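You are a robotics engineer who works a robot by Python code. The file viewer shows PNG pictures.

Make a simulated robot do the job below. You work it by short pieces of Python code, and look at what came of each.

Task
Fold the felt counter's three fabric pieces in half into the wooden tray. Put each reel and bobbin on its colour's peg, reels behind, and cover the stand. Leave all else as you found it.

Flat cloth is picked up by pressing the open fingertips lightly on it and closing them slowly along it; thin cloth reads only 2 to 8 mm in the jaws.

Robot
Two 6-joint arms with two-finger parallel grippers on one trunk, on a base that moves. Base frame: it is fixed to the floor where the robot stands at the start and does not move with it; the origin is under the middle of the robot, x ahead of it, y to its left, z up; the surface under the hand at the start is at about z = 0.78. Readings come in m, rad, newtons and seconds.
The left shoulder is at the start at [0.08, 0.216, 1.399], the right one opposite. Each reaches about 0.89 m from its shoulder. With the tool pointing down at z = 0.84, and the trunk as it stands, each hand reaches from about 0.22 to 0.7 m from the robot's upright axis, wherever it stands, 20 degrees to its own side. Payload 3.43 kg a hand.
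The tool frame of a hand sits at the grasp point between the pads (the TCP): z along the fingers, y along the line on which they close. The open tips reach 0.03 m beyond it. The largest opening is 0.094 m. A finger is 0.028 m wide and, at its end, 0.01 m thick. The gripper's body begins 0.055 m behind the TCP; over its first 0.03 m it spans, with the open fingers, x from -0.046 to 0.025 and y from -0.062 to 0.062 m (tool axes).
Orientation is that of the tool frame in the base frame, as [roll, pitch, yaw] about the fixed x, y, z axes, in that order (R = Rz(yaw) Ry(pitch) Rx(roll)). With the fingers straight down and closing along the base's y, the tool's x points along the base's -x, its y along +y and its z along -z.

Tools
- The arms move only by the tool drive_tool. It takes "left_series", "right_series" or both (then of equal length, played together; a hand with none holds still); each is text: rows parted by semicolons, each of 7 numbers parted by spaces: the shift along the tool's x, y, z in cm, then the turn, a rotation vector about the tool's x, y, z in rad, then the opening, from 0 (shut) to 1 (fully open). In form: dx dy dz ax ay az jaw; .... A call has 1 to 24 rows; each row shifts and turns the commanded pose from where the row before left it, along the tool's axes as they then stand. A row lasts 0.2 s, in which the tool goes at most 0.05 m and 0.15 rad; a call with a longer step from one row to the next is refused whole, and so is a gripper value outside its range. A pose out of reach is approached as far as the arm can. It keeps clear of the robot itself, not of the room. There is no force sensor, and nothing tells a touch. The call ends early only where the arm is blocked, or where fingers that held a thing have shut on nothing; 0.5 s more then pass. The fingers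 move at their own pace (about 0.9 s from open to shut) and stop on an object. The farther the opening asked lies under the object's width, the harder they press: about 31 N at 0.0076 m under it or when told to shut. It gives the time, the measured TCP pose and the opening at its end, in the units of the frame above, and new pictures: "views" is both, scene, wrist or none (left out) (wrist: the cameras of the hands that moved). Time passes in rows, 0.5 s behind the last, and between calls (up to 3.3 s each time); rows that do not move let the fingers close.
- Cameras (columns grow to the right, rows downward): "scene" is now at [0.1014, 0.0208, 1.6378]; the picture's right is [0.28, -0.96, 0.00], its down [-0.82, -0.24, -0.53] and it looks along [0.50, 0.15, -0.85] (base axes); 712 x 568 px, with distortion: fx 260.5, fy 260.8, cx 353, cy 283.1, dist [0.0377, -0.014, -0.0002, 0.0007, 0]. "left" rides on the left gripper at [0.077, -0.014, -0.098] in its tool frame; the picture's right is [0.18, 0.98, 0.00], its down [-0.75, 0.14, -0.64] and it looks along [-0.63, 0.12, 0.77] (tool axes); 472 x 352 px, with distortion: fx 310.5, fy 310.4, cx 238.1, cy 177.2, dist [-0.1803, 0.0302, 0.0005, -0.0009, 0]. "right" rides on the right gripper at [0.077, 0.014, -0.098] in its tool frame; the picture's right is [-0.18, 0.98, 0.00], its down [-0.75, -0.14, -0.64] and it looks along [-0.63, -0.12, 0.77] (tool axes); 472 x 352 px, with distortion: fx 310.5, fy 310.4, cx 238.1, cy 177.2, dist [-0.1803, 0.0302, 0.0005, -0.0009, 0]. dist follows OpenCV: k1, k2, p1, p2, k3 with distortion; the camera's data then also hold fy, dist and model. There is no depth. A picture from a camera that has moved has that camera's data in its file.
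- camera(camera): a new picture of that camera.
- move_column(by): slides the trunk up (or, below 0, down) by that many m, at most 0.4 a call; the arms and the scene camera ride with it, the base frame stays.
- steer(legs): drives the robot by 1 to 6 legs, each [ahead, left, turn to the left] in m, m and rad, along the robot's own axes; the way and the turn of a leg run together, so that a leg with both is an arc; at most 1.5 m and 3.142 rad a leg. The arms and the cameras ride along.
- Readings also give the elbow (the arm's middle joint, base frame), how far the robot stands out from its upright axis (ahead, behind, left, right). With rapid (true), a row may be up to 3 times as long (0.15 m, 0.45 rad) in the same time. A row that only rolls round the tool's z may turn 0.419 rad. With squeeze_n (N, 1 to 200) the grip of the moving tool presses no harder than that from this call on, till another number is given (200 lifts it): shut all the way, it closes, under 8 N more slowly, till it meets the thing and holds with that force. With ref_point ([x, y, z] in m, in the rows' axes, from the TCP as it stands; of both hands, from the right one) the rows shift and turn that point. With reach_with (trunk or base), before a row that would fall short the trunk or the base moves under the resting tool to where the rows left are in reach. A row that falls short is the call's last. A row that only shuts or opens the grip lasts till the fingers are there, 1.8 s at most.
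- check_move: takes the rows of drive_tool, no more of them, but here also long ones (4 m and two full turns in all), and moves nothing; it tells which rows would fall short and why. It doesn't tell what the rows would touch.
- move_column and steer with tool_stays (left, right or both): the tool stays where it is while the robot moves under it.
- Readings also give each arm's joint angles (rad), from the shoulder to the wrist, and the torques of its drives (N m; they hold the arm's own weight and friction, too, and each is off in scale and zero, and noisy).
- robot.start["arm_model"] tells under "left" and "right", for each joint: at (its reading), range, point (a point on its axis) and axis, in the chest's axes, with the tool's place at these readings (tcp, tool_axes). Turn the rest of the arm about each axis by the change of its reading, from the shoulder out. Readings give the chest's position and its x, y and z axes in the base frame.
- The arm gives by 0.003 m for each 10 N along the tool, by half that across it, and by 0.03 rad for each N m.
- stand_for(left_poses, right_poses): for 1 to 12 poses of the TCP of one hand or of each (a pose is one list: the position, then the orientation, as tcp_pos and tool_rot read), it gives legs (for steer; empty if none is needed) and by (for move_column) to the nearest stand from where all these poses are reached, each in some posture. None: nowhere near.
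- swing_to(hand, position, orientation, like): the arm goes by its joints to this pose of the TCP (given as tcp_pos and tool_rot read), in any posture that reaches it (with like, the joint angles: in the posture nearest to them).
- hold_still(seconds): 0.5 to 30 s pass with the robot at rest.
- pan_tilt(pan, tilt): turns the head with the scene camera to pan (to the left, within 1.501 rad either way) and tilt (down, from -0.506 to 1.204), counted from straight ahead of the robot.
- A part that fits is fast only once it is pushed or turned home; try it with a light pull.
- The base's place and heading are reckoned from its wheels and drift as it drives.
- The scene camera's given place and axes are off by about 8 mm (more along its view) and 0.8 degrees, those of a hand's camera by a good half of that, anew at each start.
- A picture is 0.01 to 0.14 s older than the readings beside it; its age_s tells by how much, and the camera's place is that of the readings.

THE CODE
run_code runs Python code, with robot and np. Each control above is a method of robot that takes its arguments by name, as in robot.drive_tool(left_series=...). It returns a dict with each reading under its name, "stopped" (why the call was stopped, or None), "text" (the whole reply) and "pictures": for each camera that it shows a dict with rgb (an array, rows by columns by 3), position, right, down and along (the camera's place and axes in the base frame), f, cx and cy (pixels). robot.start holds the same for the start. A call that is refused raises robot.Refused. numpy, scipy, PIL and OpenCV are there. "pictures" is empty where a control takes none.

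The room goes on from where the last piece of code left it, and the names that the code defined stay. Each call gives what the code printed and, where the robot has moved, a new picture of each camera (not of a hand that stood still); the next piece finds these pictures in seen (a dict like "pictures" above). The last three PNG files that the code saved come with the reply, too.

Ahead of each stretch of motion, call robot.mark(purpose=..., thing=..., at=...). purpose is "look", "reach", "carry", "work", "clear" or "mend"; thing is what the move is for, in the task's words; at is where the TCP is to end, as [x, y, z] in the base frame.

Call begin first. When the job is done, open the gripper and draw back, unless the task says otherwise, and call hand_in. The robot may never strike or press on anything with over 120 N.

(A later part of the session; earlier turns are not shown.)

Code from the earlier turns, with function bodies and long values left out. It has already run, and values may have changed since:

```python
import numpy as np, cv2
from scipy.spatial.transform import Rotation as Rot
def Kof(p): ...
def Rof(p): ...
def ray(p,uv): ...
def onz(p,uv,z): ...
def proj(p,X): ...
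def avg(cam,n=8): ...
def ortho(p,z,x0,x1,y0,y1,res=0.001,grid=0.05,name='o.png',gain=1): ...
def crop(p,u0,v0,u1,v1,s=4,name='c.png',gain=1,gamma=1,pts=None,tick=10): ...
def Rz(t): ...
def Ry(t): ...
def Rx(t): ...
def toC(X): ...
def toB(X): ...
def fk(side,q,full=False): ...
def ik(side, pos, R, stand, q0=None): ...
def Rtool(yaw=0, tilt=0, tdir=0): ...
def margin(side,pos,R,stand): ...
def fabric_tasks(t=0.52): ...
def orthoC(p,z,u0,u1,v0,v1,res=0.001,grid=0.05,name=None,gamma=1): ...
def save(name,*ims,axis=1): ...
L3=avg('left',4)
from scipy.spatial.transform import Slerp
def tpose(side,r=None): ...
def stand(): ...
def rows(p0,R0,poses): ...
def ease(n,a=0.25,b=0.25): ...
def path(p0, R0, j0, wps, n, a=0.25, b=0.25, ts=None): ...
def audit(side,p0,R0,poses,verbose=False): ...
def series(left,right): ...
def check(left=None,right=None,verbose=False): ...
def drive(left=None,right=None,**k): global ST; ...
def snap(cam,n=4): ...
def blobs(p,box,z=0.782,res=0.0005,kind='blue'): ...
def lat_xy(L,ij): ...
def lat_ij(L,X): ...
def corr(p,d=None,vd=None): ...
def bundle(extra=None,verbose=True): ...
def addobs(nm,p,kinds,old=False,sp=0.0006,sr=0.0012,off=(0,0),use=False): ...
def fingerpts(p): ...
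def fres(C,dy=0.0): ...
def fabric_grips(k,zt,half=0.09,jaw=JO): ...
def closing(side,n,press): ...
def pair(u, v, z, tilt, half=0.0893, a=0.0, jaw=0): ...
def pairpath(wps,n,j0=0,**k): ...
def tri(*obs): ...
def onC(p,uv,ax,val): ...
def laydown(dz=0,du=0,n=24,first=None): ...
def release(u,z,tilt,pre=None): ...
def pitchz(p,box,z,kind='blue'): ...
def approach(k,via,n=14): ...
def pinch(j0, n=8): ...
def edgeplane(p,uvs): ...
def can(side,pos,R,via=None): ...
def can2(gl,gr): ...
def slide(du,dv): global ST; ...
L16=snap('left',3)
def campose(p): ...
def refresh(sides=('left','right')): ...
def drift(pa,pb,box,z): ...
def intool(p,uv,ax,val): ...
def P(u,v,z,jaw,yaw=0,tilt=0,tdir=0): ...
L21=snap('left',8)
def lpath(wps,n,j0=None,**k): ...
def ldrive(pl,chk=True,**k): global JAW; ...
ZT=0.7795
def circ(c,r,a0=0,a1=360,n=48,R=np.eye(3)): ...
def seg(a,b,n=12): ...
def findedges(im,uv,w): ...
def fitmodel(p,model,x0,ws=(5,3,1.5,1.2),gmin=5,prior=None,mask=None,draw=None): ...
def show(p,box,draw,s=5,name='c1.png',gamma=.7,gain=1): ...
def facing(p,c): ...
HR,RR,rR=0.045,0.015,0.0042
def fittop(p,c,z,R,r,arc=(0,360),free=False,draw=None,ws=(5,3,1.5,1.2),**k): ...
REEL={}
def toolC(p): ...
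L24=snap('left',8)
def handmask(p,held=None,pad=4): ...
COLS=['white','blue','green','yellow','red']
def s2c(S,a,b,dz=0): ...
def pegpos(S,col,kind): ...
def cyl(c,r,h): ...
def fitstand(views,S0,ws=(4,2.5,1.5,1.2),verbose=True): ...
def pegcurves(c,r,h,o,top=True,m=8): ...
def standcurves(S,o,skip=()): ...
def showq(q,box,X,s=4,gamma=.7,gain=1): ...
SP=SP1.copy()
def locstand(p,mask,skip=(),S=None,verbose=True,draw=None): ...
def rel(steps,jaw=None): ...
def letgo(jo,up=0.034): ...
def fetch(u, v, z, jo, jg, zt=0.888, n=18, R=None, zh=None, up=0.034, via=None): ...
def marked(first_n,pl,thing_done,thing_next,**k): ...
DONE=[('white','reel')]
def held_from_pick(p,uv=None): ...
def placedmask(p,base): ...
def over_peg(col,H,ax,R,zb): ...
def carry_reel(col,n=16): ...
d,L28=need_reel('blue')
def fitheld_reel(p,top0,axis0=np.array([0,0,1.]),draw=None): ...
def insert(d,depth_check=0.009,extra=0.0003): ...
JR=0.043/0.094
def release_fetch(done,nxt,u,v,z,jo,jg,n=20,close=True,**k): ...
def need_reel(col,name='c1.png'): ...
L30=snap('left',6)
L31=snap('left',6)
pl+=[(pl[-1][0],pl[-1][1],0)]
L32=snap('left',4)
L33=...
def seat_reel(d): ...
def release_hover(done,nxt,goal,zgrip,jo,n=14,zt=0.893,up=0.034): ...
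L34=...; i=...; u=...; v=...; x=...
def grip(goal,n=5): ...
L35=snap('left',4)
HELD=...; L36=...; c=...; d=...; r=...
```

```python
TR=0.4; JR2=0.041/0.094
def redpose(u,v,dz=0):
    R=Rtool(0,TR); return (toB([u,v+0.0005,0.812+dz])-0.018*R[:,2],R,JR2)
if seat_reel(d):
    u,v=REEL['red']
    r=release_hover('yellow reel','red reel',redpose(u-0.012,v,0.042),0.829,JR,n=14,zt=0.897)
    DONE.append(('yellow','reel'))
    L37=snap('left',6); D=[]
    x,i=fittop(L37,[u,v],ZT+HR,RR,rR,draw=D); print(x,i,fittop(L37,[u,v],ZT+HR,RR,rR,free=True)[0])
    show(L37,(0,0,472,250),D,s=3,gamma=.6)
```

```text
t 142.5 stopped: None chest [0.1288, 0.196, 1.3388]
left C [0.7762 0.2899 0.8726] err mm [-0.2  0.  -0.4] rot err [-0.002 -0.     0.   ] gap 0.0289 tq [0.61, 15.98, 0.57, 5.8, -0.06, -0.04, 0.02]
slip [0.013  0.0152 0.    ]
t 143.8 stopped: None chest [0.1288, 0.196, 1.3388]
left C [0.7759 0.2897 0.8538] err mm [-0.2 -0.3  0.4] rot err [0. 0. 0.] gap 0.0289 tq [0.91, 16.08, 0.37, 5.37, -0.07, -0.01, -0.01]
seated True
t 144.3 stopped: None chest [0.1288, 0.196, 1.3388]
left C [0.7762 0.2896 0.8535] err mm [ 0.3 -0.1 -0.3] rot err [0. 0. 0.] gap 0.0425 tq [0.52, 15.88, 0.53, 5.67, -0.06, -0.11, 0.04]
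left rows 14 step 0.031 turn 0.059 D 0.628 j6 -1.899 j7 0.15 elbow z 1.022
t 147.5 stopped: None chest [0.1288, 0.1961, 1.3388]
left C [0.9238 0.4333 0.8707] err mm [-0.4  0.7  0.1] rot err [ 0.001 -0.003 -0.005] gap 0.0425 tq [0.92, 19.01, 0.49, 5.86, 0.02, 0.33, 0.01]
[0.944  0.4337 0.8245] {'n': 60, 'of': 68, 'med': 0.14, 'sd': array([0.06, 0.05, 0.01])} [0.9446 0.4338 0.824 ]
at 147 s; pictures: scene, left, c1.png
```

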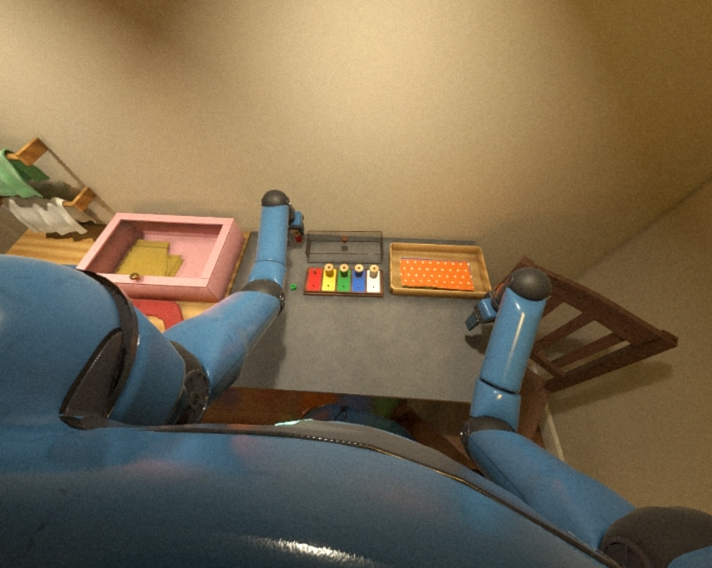

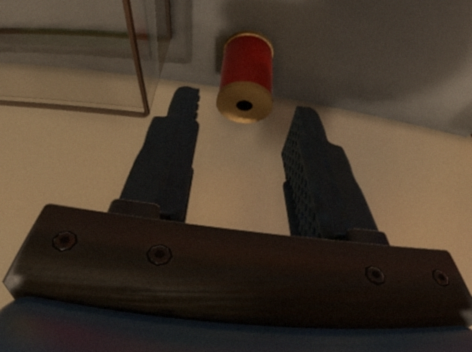

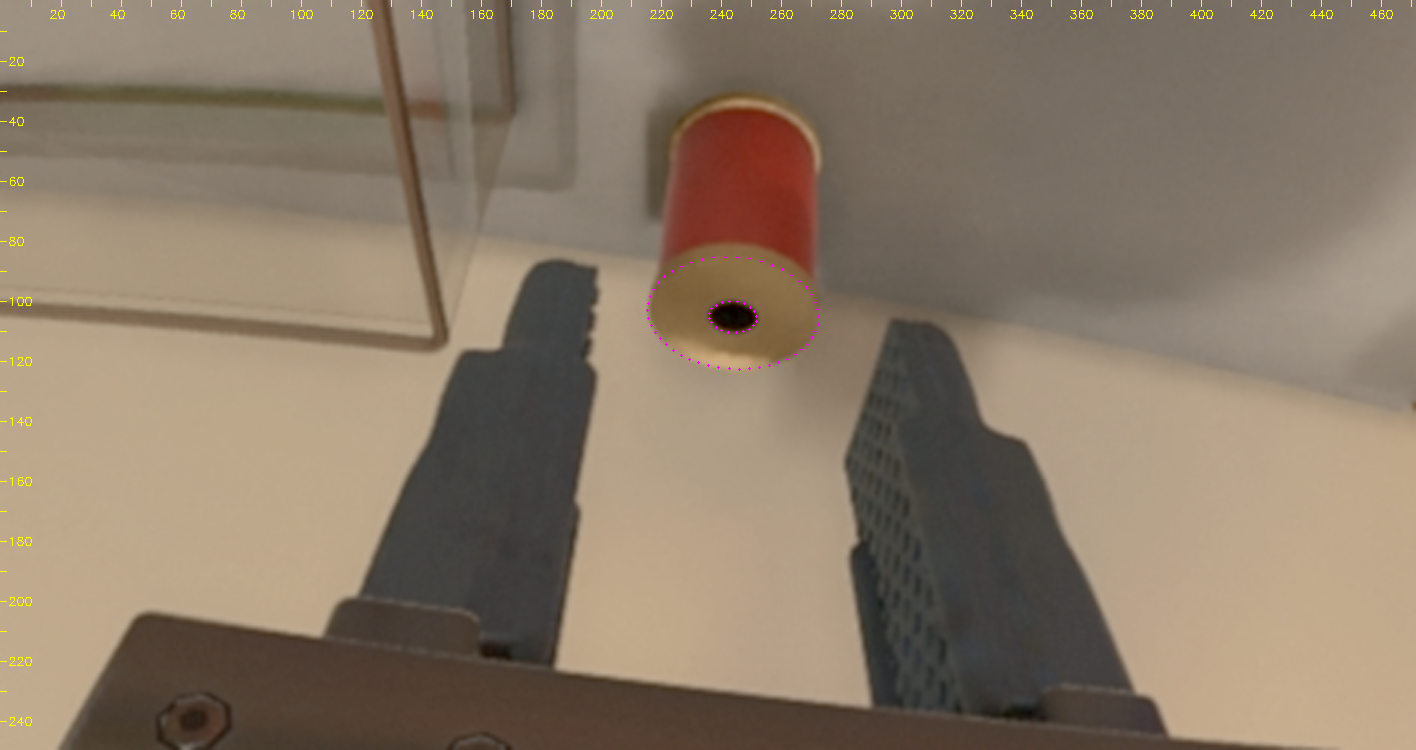

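```python
r=grip(redpose(0.9438,0.4335),6)
L38=snap('left',6)
if r['stopped'] is None and 0.026<r['left_finger_gap']<0.032:
    HELD,AX=held_from_pick(L38); print(AX)
    p,R=tpose('left'); c=toC(p); e=toC(over_peg('red',HELD,AX,R,0.8305))
    robot.mark(purpose='carry',thing='red reel',at=toB(e-[0,0,0.029]).tolist())
    r=ldrive(lpath([(toB(c+[-0.02,0.002,0.03]),R,0),(toB([0.85,0.432,e[2]+0.006]),R,0),(toB([0.79,0.395,e[2]+0.009]),R,0),(toB(e),R,0)],13,a=0.25,b=0.3,ts=[0,0.2,0.48,0.74,1]))
    d,L39=need_reel('red')
```

```text
left rows 7 step 0.010 turn 0.001 D 0.659 j6 -1.245 j7 0.14 elbow z 1.068
t 150.1 stopped: None chest [0.1287, 0.196, 1.3388]
left C [0.9371 0.4338 0.8289] err mm [ 0.3 -0.2  0.3] rot err [-0.003 -0.001  0.002] gap 0.0289 tq [0.12, 20.11, 0.44, 5.43, -0.15, 0.43, 0.06]
held top in tool [2.5497 1.9937 3.5176] {'n': 10, 'of': 68, 'med': 0.11, 'sd': array([0.13, 0.14, 0.01])}
[0.3894 0.0023 0.921 ]
left rows 13 step 0.029 turn 0.000 D 0.655 j6 -1.554 j7 0.14 elbow z 0.989
t 153.1 stopped: None chest [0.1288, 0.196, 1.3388]
left C [0.7756 0.34   0.8799] err mm [-0.1 -0.1  0.2] rot err [-0.    -0.    -0.002] gap 0.0289 tq [0.6, 11.88, 0.5, 5.81, -0.04, 0.42, 0.06]
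slip in hand mm [-0.4565  0.5914 -0.0001] 0.57
stand shift mm [ 0.38 -0.54 -0.22  0.18] {'n': 51, 'of': 445, 'med': 0.13, 'sd': array([0.14, 0.04, 1.97, 0.1 ])}
need mm [  1.4411  -1.1616 -28.533 ]
at 153 s; pictures: scene, left, c1.png
```

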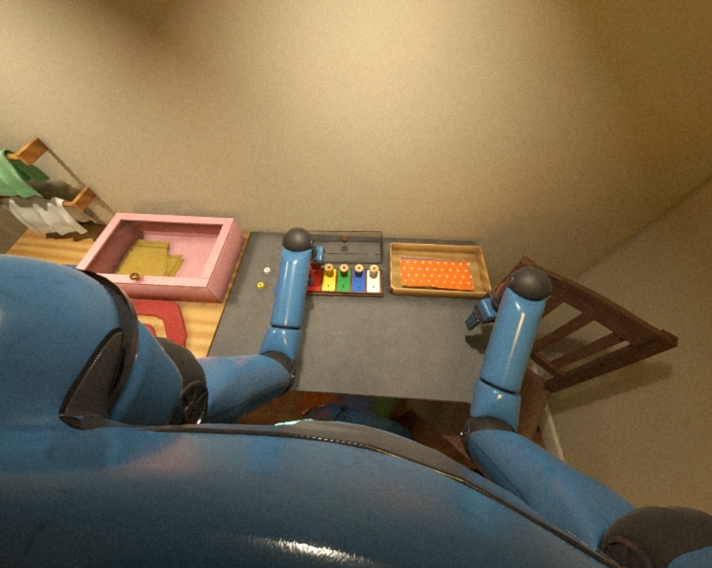

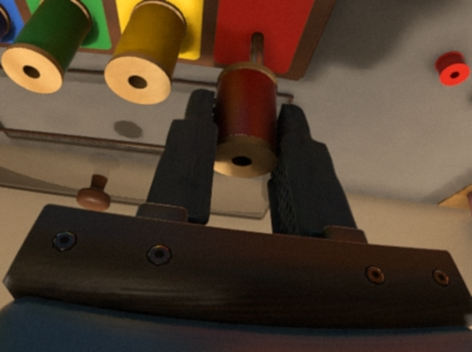

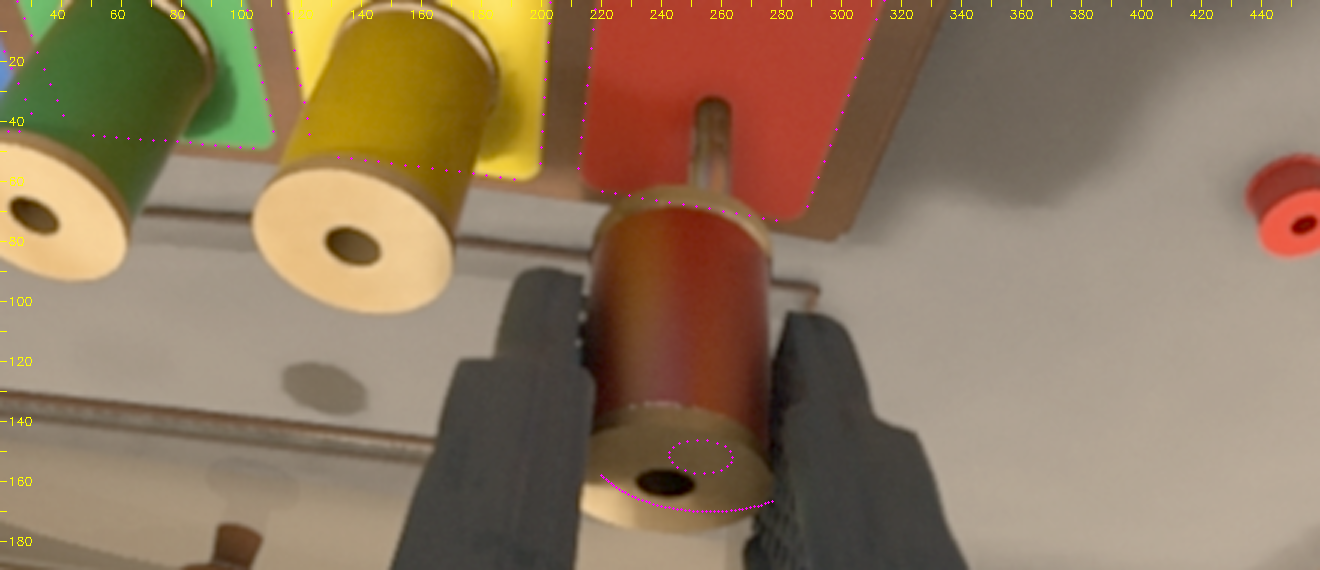

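```python
HELD,AX=held_from_pick(L38,(241.2,160.5))
d,L39=need_reel('red')
o=toC(corr(L39)['position']); D=[]
pp=pegpos(SP,'red','reel')
x,i=fitmodel(L39,lambda x:pegcurves(np.array([x[0],x[1],pp[2]]),SP[8],0.02,o,top=False),pp[:2],draw=D); print('peg direct',x,i,pp)
t,R=toolC(L39); bot=t+R@(HELD+AX*HR); print('bottom',bot)
D.append((circ(bot,RR),None)); D.append((circ(bot,rR,n=16),None)); D.append((circ(t+R@HELD,RR),None))
show(L39,(190,20,320,190),D,s=6,name='c2.png',gamma=.55);
```

```text
held top in tool [-4.6216 -0.7154  6.5569] {'n': 62, 'of': 68, 'med': 0.08, 'sd': array([0.05, 0.05, 0.01])}
slip in hand mm [ 0.0953 -0.0889 -0.    ] 0.18
stand shift mm [ 0.38 -0.54 -0.62  0.17] {'n': 54, 'of': 445, 'med': 0.13, 'sd': array([0.14, 0.04, 1.92, 0.1 ])}
need mm [ -6.8614   2.2227 -28.5506]
peg direct [0.7751 0.3419] {'n': 23, 'of': 23, 'med': 0.19, 'sd': array([0.12, 0.07])} [0.7748 0.3421 0.8018]
bottom [0.782  0.3394 0.8305]
at 153 s; pictures: c1.png, c2.png
```

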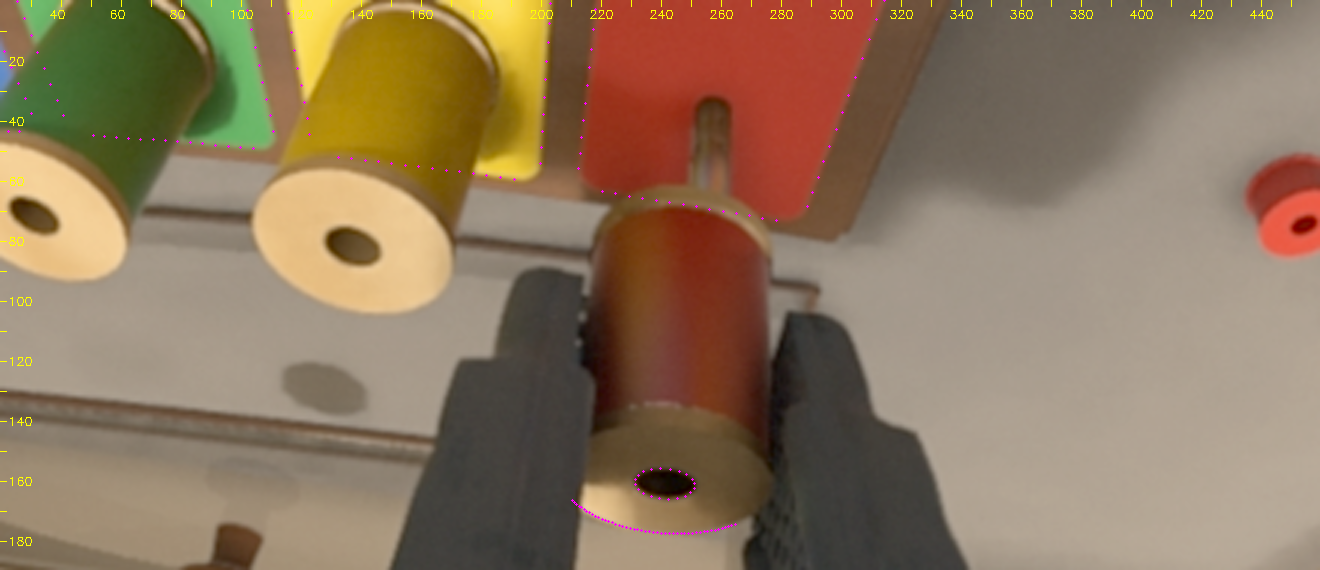

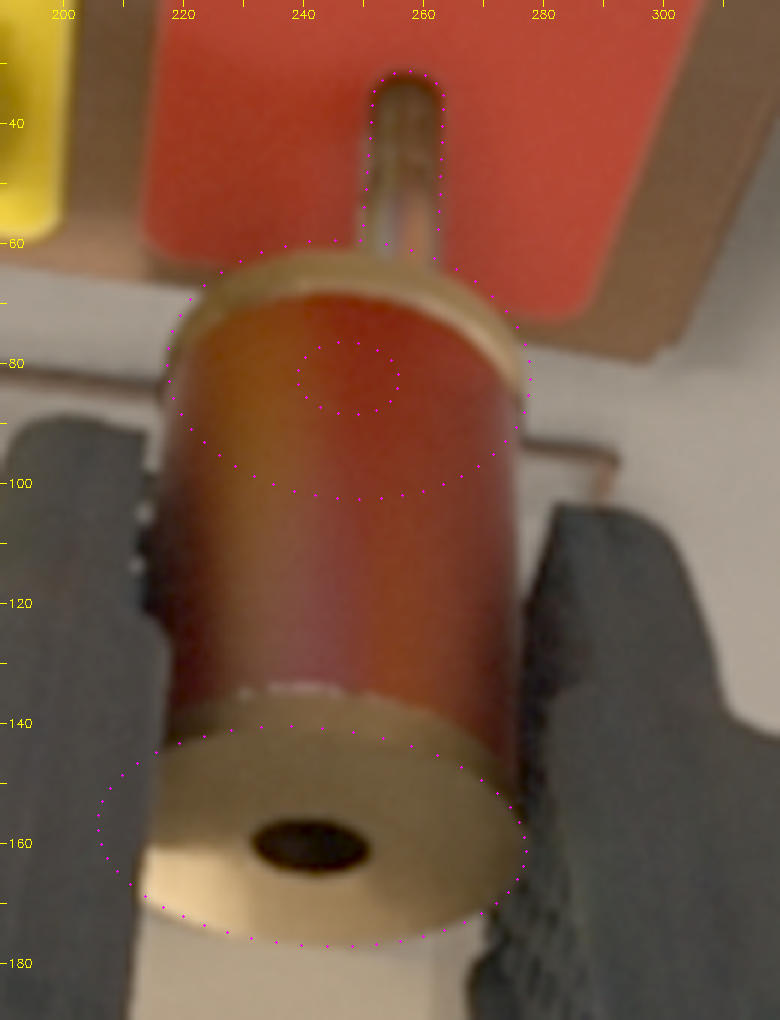

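```python
d=np.array([-0.0070,0.0023,d[2]])
ok=seat_reel(d)
D=[]
for p,k,uv in((L30,'white',(145.7,117.5)),(L30,'red',(47.3,77.5)),(L31,'white',(168.2,24.5)),(L34,'white',(409,50)),(L36,'green',(443,44)),(L3,'yellow',(229.5,201.3)),(L3,'blue',(153,190.8)),(L16,'yellow',(459,204))):
    c=onC(p,[uv],2,ZT+0.0115); a=facing(p,c)
    m=lambda x:[circ([x[0],x[1],ZT+x[3]],x[2]),circ([x[0],x[1],ZT+x[3]],x[4],n=20),circ([x[0],x[1],ZT],x[2],a-60,a+60,20)]
    x,i=fitmodel(p,m,[c[0],c[1],0.0105,0.0115,0.003],ws=(2.5,1.5,1.2),draw=D if p is L30 else None); print(k,(x*1000).round(2),i['med'])
show(L30,(15,35,185,145),D,s=8);
```

```text
t 154.3 stopped: None chest [0.1287, 0.1961, 1.3388]
left C [0.7685 0.3419 0.8694] err mm [-0.1 -0.4 -0.5] rot err [0. 0. 0.] gap 0.0289 tq [0.57, 11.34, 0.38, 5.86, -0.07, 0.44, 0.06]
slip [ 0.0276 -0.1187 -0.    ]
t 155.4 stopped: None chest [0.1285, 0.1961, 1.3388]
left C [0.7689 0.3421 0.8513] err mm [0.4 0.1 0.5] rot err [0. 0. 0.] gap 0.0289 tq [0.24, 12.28, 0.45, 5.81, -0.13, 0.36, 0.06]
seated True
white [789.2  523.14  10.45  11.03   3.06] 0.07
red [773.2  472.76  10.35  11.6    3.02] 0.07
white [788.25 523.08  10.36  11.32   3.02] 0.06
white [788.28 523.93  10.4   11.17   2.98] 0.05
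green [725.37 417.    10.42   8.68   2.99] 0.06
yellow [727.24 529.15  10.61   8.84   2.82] 0.05
blue [711.26 468.51  10.25  11.21   2.78] 0.11
yellow [728.74 530.74  10.59   9.43   2.83] 0.05
at 155 s; pictures: scene, left, c1.png
```

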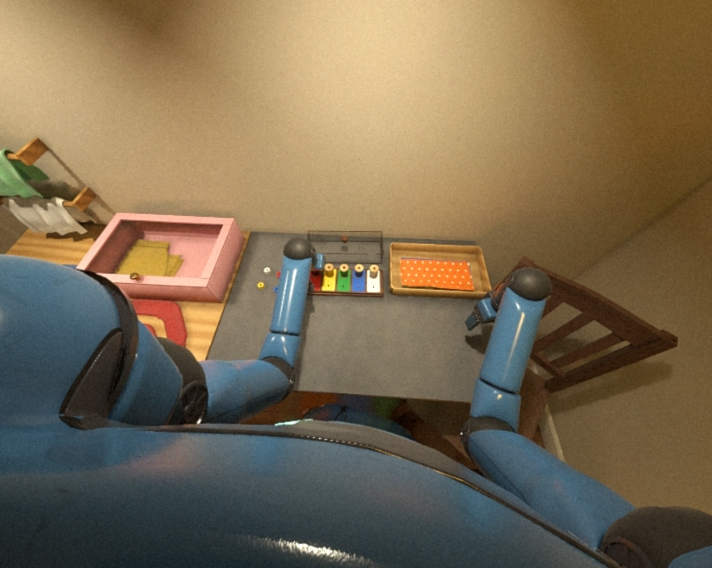

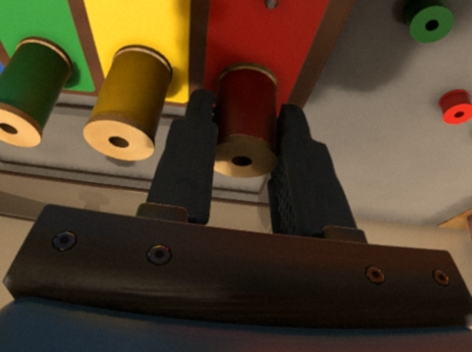

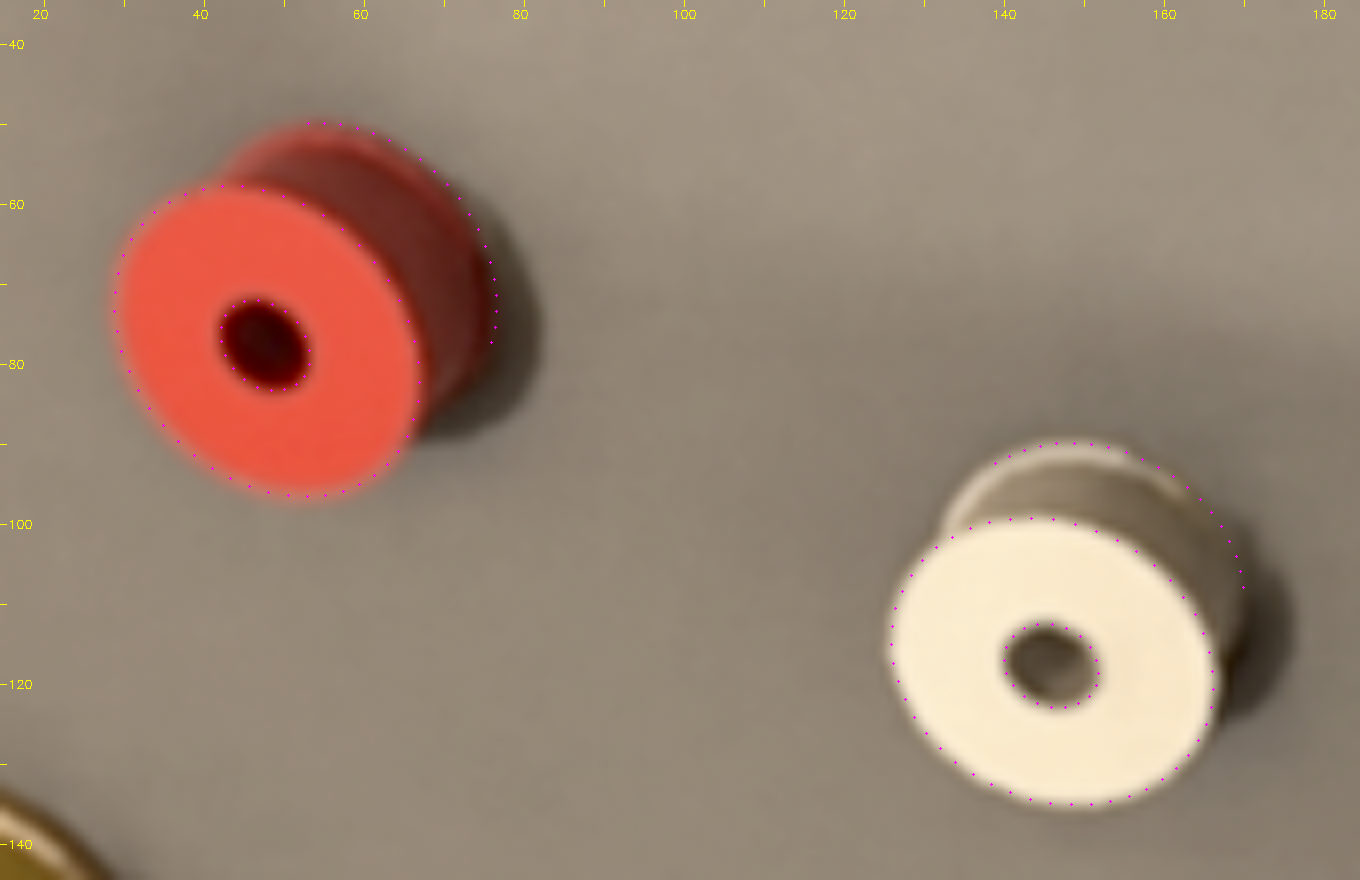

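```python
HB,RB,rB=0.0115,0.01035,0.00303
JB=0.033/0.094
BOB={'green':(0.7245,0.416),'blue':(0.7105,0.4695),'yellow':(0.7245,0.530),'red':(0.773,0.4735),'white':(0.7885,0.5235)}
if ok:
    p,R0=tpose('left')
    robot.mark(purpose='clear',thing='red reel',at=(p+[0,0,0.036]).tolist())
    ldrive([(p,R0,JR)],chk=False); DONE.append(('red','reel'))
    u,v=BOB['green']
    robot.mark(purpose='reach',thing='green bobbin',at=toB([u,v,0.812]).tolist())
    r=ldrive(lpath([(p+toB([-0.006,0,0.035]),R0,JR),P(0.742,0.372,0.888,JB,0,0.22),P(u+0.002,v-0.004,0.865,JB,0,0.04),P(u,v+0.0005,0.836,JB)],13,a=0.15,b=0.25,ts=[0,0.24,0.5,0.76,1]))
    L40=snap('left',6); D=[]
    x,i=fittop(L40,[u,v],ZT+HB,RB,rB,draw=D); print(x,i,fittop(L40,[u,v],ZT+HB,RB,rB,free=True)[0])
    show(L40,(0,0,472,250),D,s=3,gamma=.6)
```

```text
t 156.3 stopped: None chest [0.1288, 0.196, 1.3388]
left C [0.7686 0.3418 0.8518] err mm [-0.3 -0.2  0.5] rot err [0. 0. 0.] gap 0.0429 tq [0.46, 11.25, 0.48, 5.78, -0.14, 0.31, 0.03]
left rows 13 step 0.020 turn 0.062 D 0.532 j6 -1.875 j7 0.12 elbow z 0.986
t 159.2 stopped: None chest [0.1288, 0.196, 1.3388]
left C [0.7244 0.4167 0.8357] err mm [-0.1  0.2 -0.3] rot err [-0.002 -0.002  0.   ] gap 0.0339 tq [0.02, 12.47, 0.43, 5.59, -0.11, -0.01, 0.05]
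[0.725  0.4145 0.791 ] {'n': 68, 'of': 68, 'med': 0.16, 'sd': array([0.04, 0.04, 0.01])} [0.7256 0.4146 0.7898]
at 159 s; pictures: scene, left, c1.png
```

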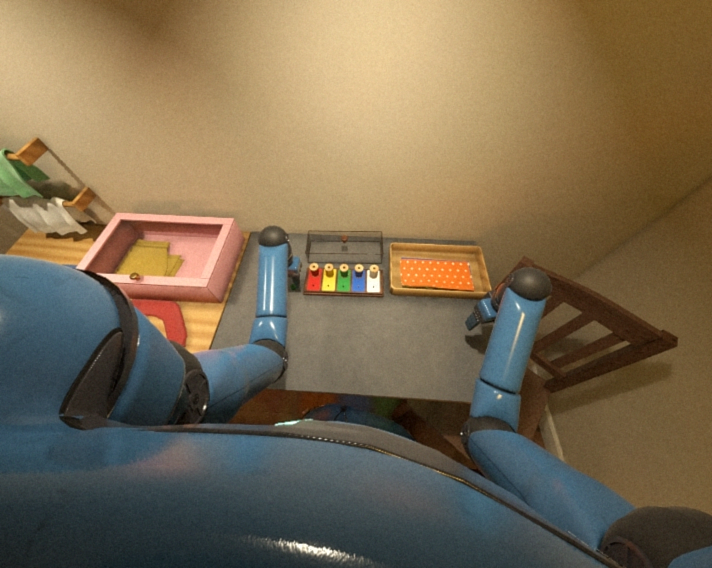

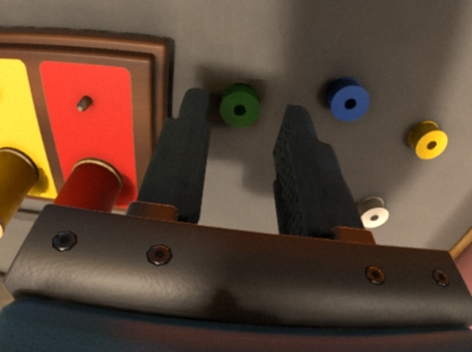

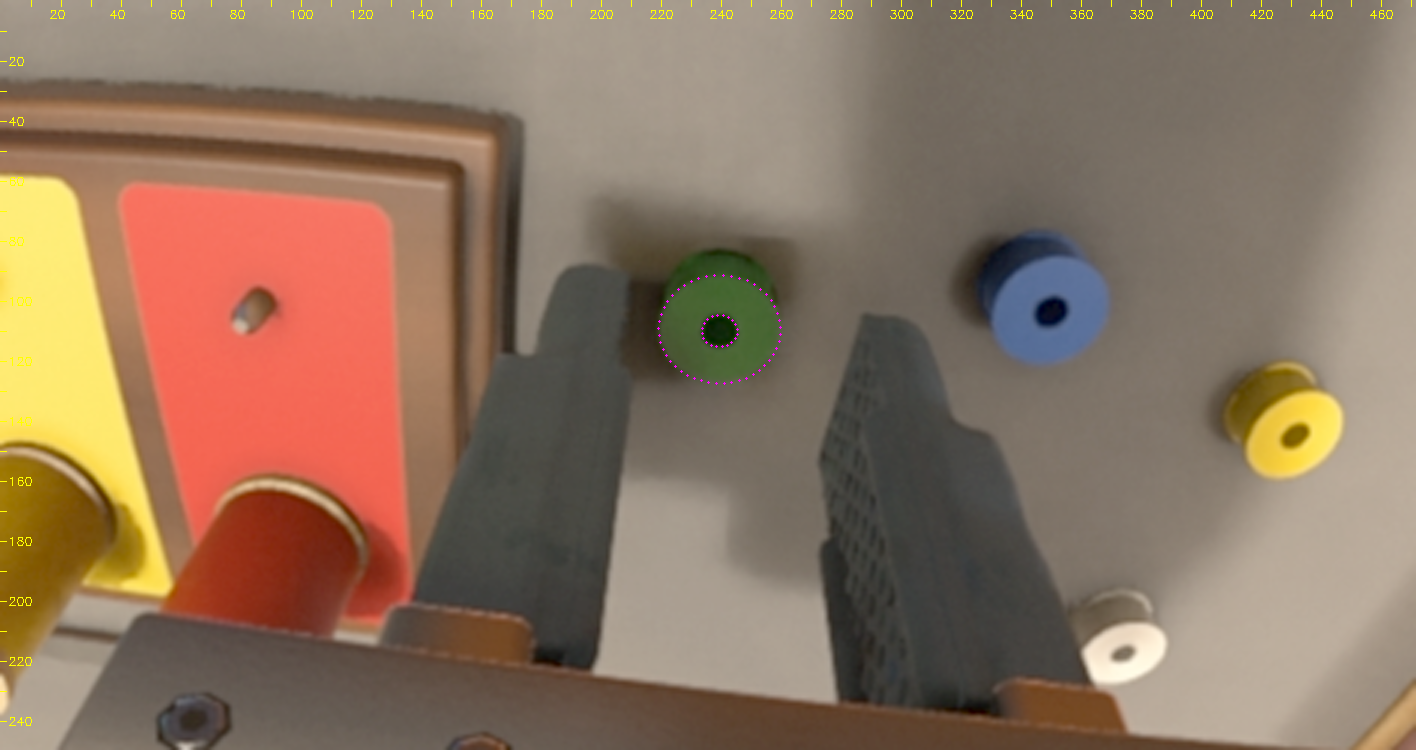

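```python
xg=x.copy()
def viewof(p,done,heldtop=None,extra=()):
    global DONE
    keep=DONE; DONE=done
    held=None if heldtop is None else np.r_[circ(heldtop,RR*1.1),circ(heldtop+np.array([0,0,HR]),RR*1.1)]
    m=placedmask(p,handmask(p,held)); DONE=keep
    return dict(p=p,mask=m,skip=list(done)+list(extra))
H0=np.array([0,-0.0007,0.0068]); RE=[(c,'reel') for c in COLS]
VIEWS=[viewof(L21,[]),viewof(L24,[],H0,RE[:1]),viewof(L28,RE[:1],H0,RE[1:2]),viewof(L33,RE[:2],H0,RE[2:3]),viewof(L36,RE[:3],H0,RE[3:4]),viewof(L40,RE)]
SP[12]=0.008
SP2,cams,data=fitstand(VIEWS,SP,ws=(2.5,1.5,1.2))
save('c1.png',showq(cams[-1],(50,70,130,130),np.concatenate(standcurves(SP2,data[-1][0])),s=10),showq(cams[3],(390,10,470,70),np.concatenate(standcurves(SP2,data[3][0])),s=10))
for k,uv in(('blue',(349.7,103.3)),('yellow',(431,144.5))):
    c=onC(L40,[uv],2,ZT+HB); y,i=fittop(L40,c,ZT+HB,RB,rB); print(k,y); BOB[k]=tuple(y[:2])
r=grip(P(xg[0],xg[1]+0.0006,0.8122,JB))
L41=snap('left',8)
crop(L41,170,60,320,200,s=7,name='c2.png',gamma=.55);
```

```text
S [0.77737, 0.23782, 0.02781, 0.8027, 0.05199, 0.02233, 0.02321, -0.06737, 0.00312, 0.02501, -0.04892, 0.00238, 0.00736]
sd [0.31 0.22 0.51 0.49 0.12 0.05 0.06 0.16 0.02 0.11 0.12 0.02 0.09]
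[[ 0.09  0.1  -0.06  0.97  0.33 -0.06]
 [ 0.25  0.15  0.09  0.49  0.45  0.09]
 [-0.1  -0.17 -0.2   2.13  0.38  0.28]
 [-0.16 -0.04 -0.42  1.41  0.45 -0.28]
 [-0.12 -0.05  0.19  1.81  1.09 -0.87]
 [-0.04  0.12  0.38 -0.1   0.41  0.61]] med 0.1044888751126495 [397, 274, 311, 280, 173, 87]
blue [0.71   0.4694 0.791 ]
yellow [0.7234 0.53   0.791 ]
left rows 6 step 0.006 turn 0.001 D 0.546 j6 -1.812 j7 0.12 elbow z 0.996
t 161.6 stopped: None chest [0.129, 0.1961, 1.3388]
left C [0.7251 0.4155 0.8119] err mm [ 0.   0.4 -0.3] rot err [-0.002  0.002  0.001] gap 0.0191 tq [0.51, 12.33, 0.51, 5.57, -0.02, -0.13, 0.05]
at 162 s; pictures: scene, left, c1.png, c2.png
```

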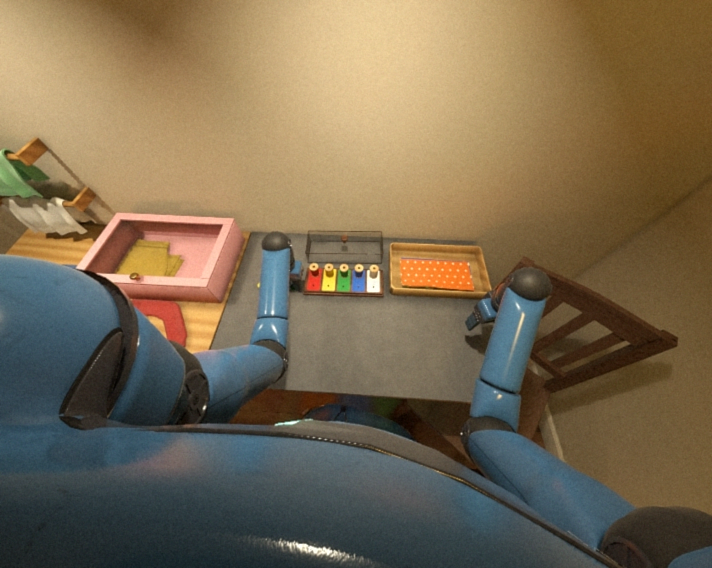

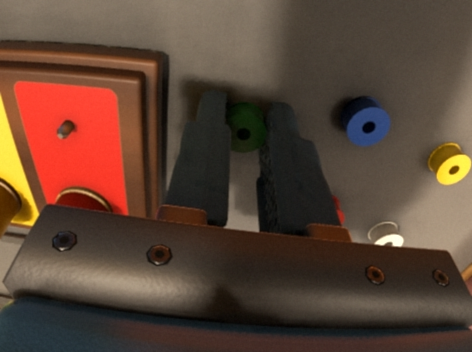

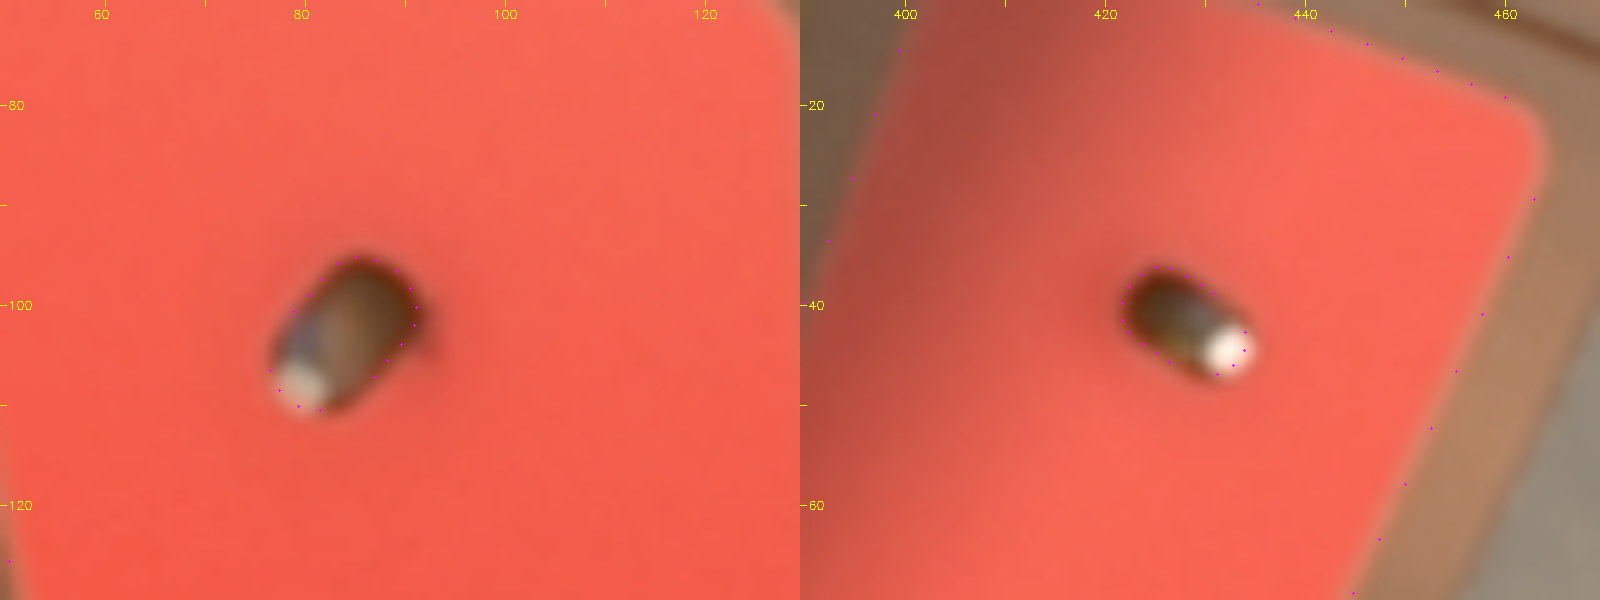

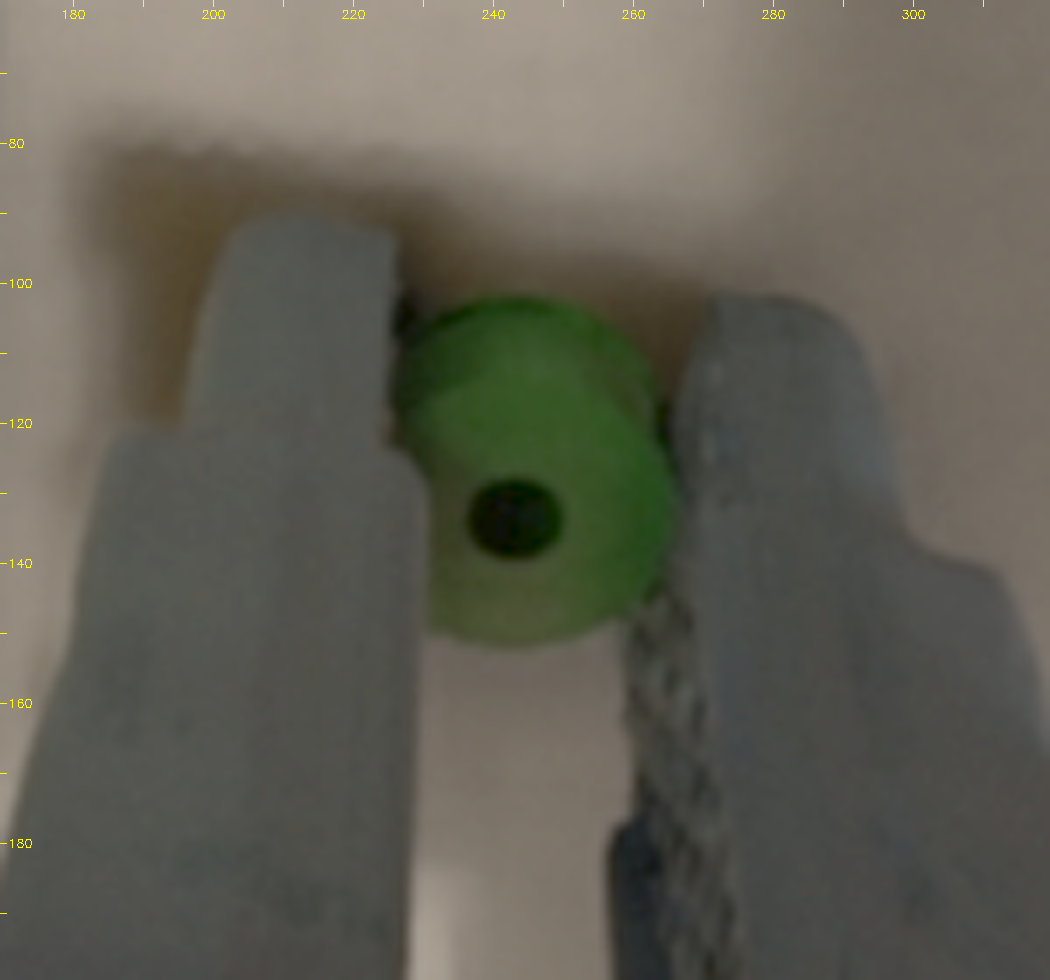

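```python
SP=SP2.copy()
def fitbob(p,c,z,draw=None,ws=(4,2,1.2)):
    m=lambda x:[circ([x[0],x[1],z],RB,-30,50,14),circ([x[0],x[1],z],rB,n=32)]
    x,i=fitmodel(p,m,c[:2],ws=ws,gmin=3,draw=draw); return np.r_[x,z],i
def bob_from_pick(p):
    t,R=toolC(p); x,i=fitbob(p,t+[0,-0.0007,0],ZT+HB+0.0002); H=R.T@(x-t); print('held top in tool',H*1000,i)
    return H,R.T@np.array([0,0,-1.])
def carry_bob(col,n=12):
    p,R=tpose('left'); c=toC(p); b=pegpos(SP,col,'bobbin'); b[2]+=0.0115; e=toC(toB(b)-R@(HELD+AX*HB)); zt=e[2]+0.008
    robot.mark(purpose='carry',thing=col+' bobbin',at=toB(e-[0,0,0.012]).tolist())
    uf=min(c[0],e[0]-0.002); v1=max(0.405,c[1]-0.06) if c[0]>0.74 else c[1]-0.018
    wps=[(toB([c[0]-0.15*(c[0]-uf),c[1]-0.002,c[2]+0.024]),R,0),(toB([uf+0.1*(c[0]-uf),v1,zt]),R,0),(toB([e[0]-0.001,e[1]+0.3*(v1-e[1]),zt-0.001]),R,0),(toB(e),R,0)]
    return ldrive(lpath(wps,n,a=0.25,b=0.35,ts=[0,0.18,0.4,0.72,1]))
def need_bob(col,name='c1.png',n=8):
    p=snap('left',n); D=[]; t,R=toolC(p)
    top=t+R@HELD; x,i=fitbob(p,top,top[2],draw=D); print('slip in hand mm',(x-top)*1000,i['med'])
    bot=x+R@AX*HB
    Sx=locstand(p,placedmask(p,handmask(p,np.r_[circ(HELD,RB*1.1),circ(HELD+AX*HB,RB*1.1)])),DONE+[(col,'bobbin')],draw=D)
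    d=pegpos(Sx,col,'bobbin')-bot; print('need mm',d*1000)
    D.append((circ(bot,RB,120,240,12),None))
    if name: show(p,(20,20,460,210),D,s=3,name=name,gamma=.6)
    return d,p
HELD,AX=bob_from_pick(L41)
_=locstand(L41,placedmask(L41,handmask(L41)),DONE); _=locstand(L40,placedmask(L40,handmask(L40)),DONE)
r=carry_bob('green',13)
d,L42=need_bob('green')
```

```text
held top in tool [-0.0998 -0.7045 20.933 ] {'n': 45, 'of': 46, 'med': 0.17, 'sd': array([0.04, 0.06])}
stand shift mm [-0.13  0.31 -1.01 -0.04] {'n': 77, 'of': 445, 'med': 0.08, 'sd': array([0.14, 0.09, 1.27, 0.11])}
stand shift mm [-0.05 -0.25 -0.98 -0.4 ] {'n': 87, 'of': 445, 'med': 0.07, 'sd': array([0.13, 0.09, 1.1 , 0.14])}
left rows 13 step 0.041 turn 0.000 D 0.544 j6 -1.885 j7 0.28 elbow z 0.996
t 164.4 stopped: None chest [0.1288, 0.1961, 1.3388]
left C [0.7291 0.2369 0.846 ] err mm [ 0.7 -0.3 -0.6] rot err [0.002 0.001 0.002] gap 0.0191 tq [0.53, 14.12, 0.48, 5.51, -0.04, -0.07, 0.03]
slip in hand mm [ 0.0098 -0.0131  0.    ] 0.2
stand shift mm [ 0.2  -0.5   0.71 -0.29] {'n': 261, 'of': 428, 'med': 0.09, 'sd': array([0.02, 0.02, 0.25, 0.03])}
need mm [ -0.0808  -0.559  -10.9925]
at 164 s; pictures: scene, left, c1.png
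```

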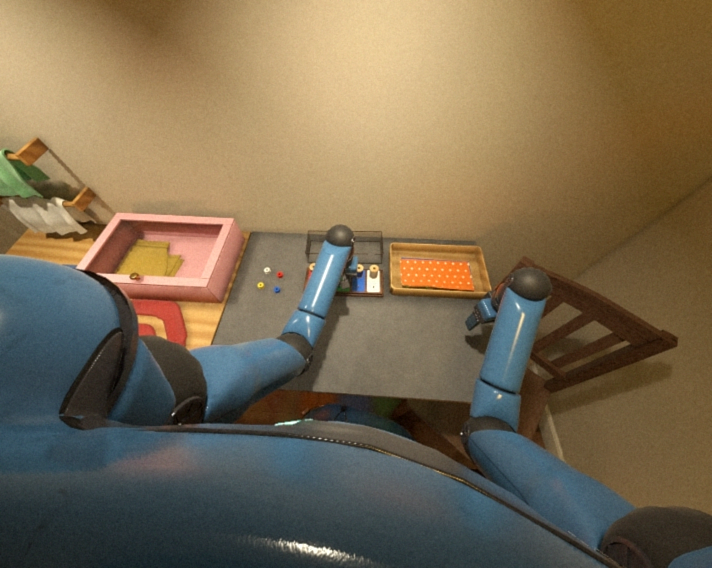

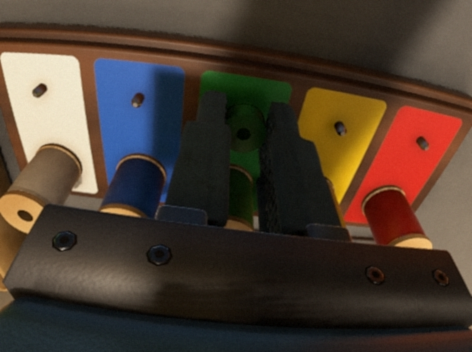

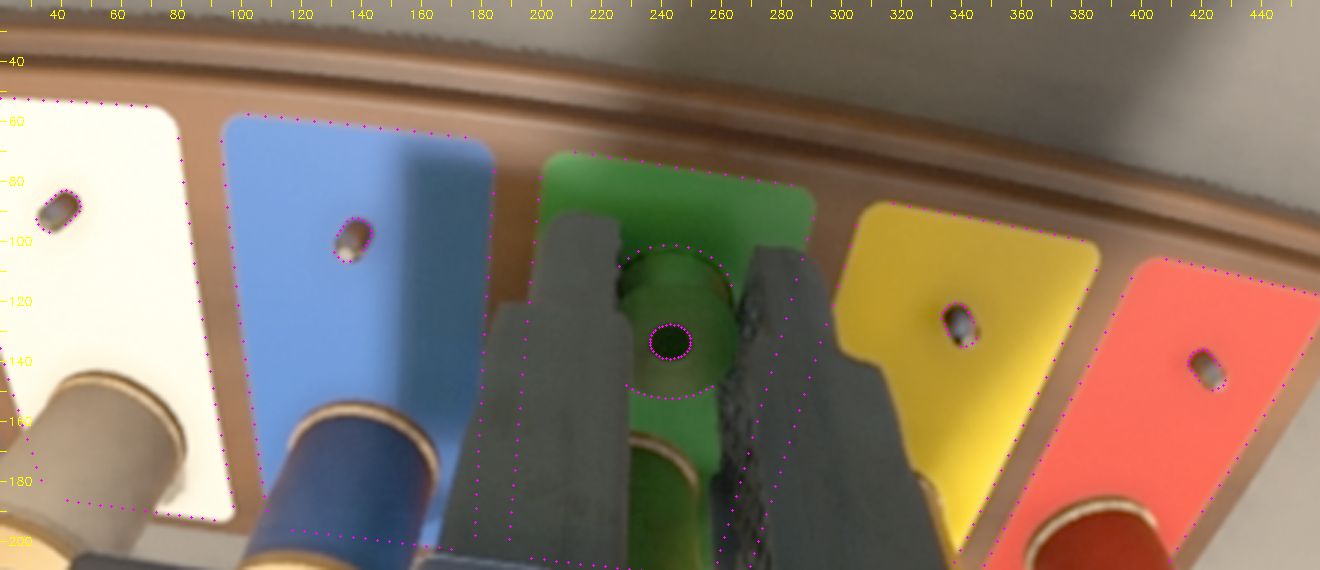

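```python
def seat_bob(col,d,extra=0.0004):
    du,dv,dz=d; dz-=extra
    r=ldrive(rel([(du*.8,dv*.8,-0.0004),(du,dv,-0.0015),(du,dv,-0.0035),(du,dv,-0.006),(du,dv,0.5*(dz-0.006)),(du,dv,dz)]),chk=False)
    d2,p=need_bob(col,n=4)
    t,R=toolC(p); top=t+R@HELD; x,i=fitbob(p,top,top[2])
    ok=r['stopped'] is None and d2[2]>-0.0015 and np.linalg.norm(x-top)<0.0008
    print('seated',ok); return ok,p
ok,L43=seat_bob('green',d)
```

```text
t 165.9 stopped: None chest [0.1289, 0.196, 1.3387]
left C [0.7292 0.2364 0.8351] err mm [0.2 0.  0.5] rot err [0. 0. 0.] gap 0.0191 tq [0.41, 13.57, 0.4, 5.68, 0.08, -0.01, 0.01]
slip in hand mm [-0.0432  0.0511  0.    ] 0.2
stand shift mm [ 0.09 -0.25  0.75 -0.34] {'n': 239, 'of': 428, 'med': 0.11, 'sd': array([0.02, 0.02, 0.27, 0.03])}
need mm [-0.1992  0.2601 -0.22  ]
seated True
at 166 s; pictures: scene, left, c1.png
```

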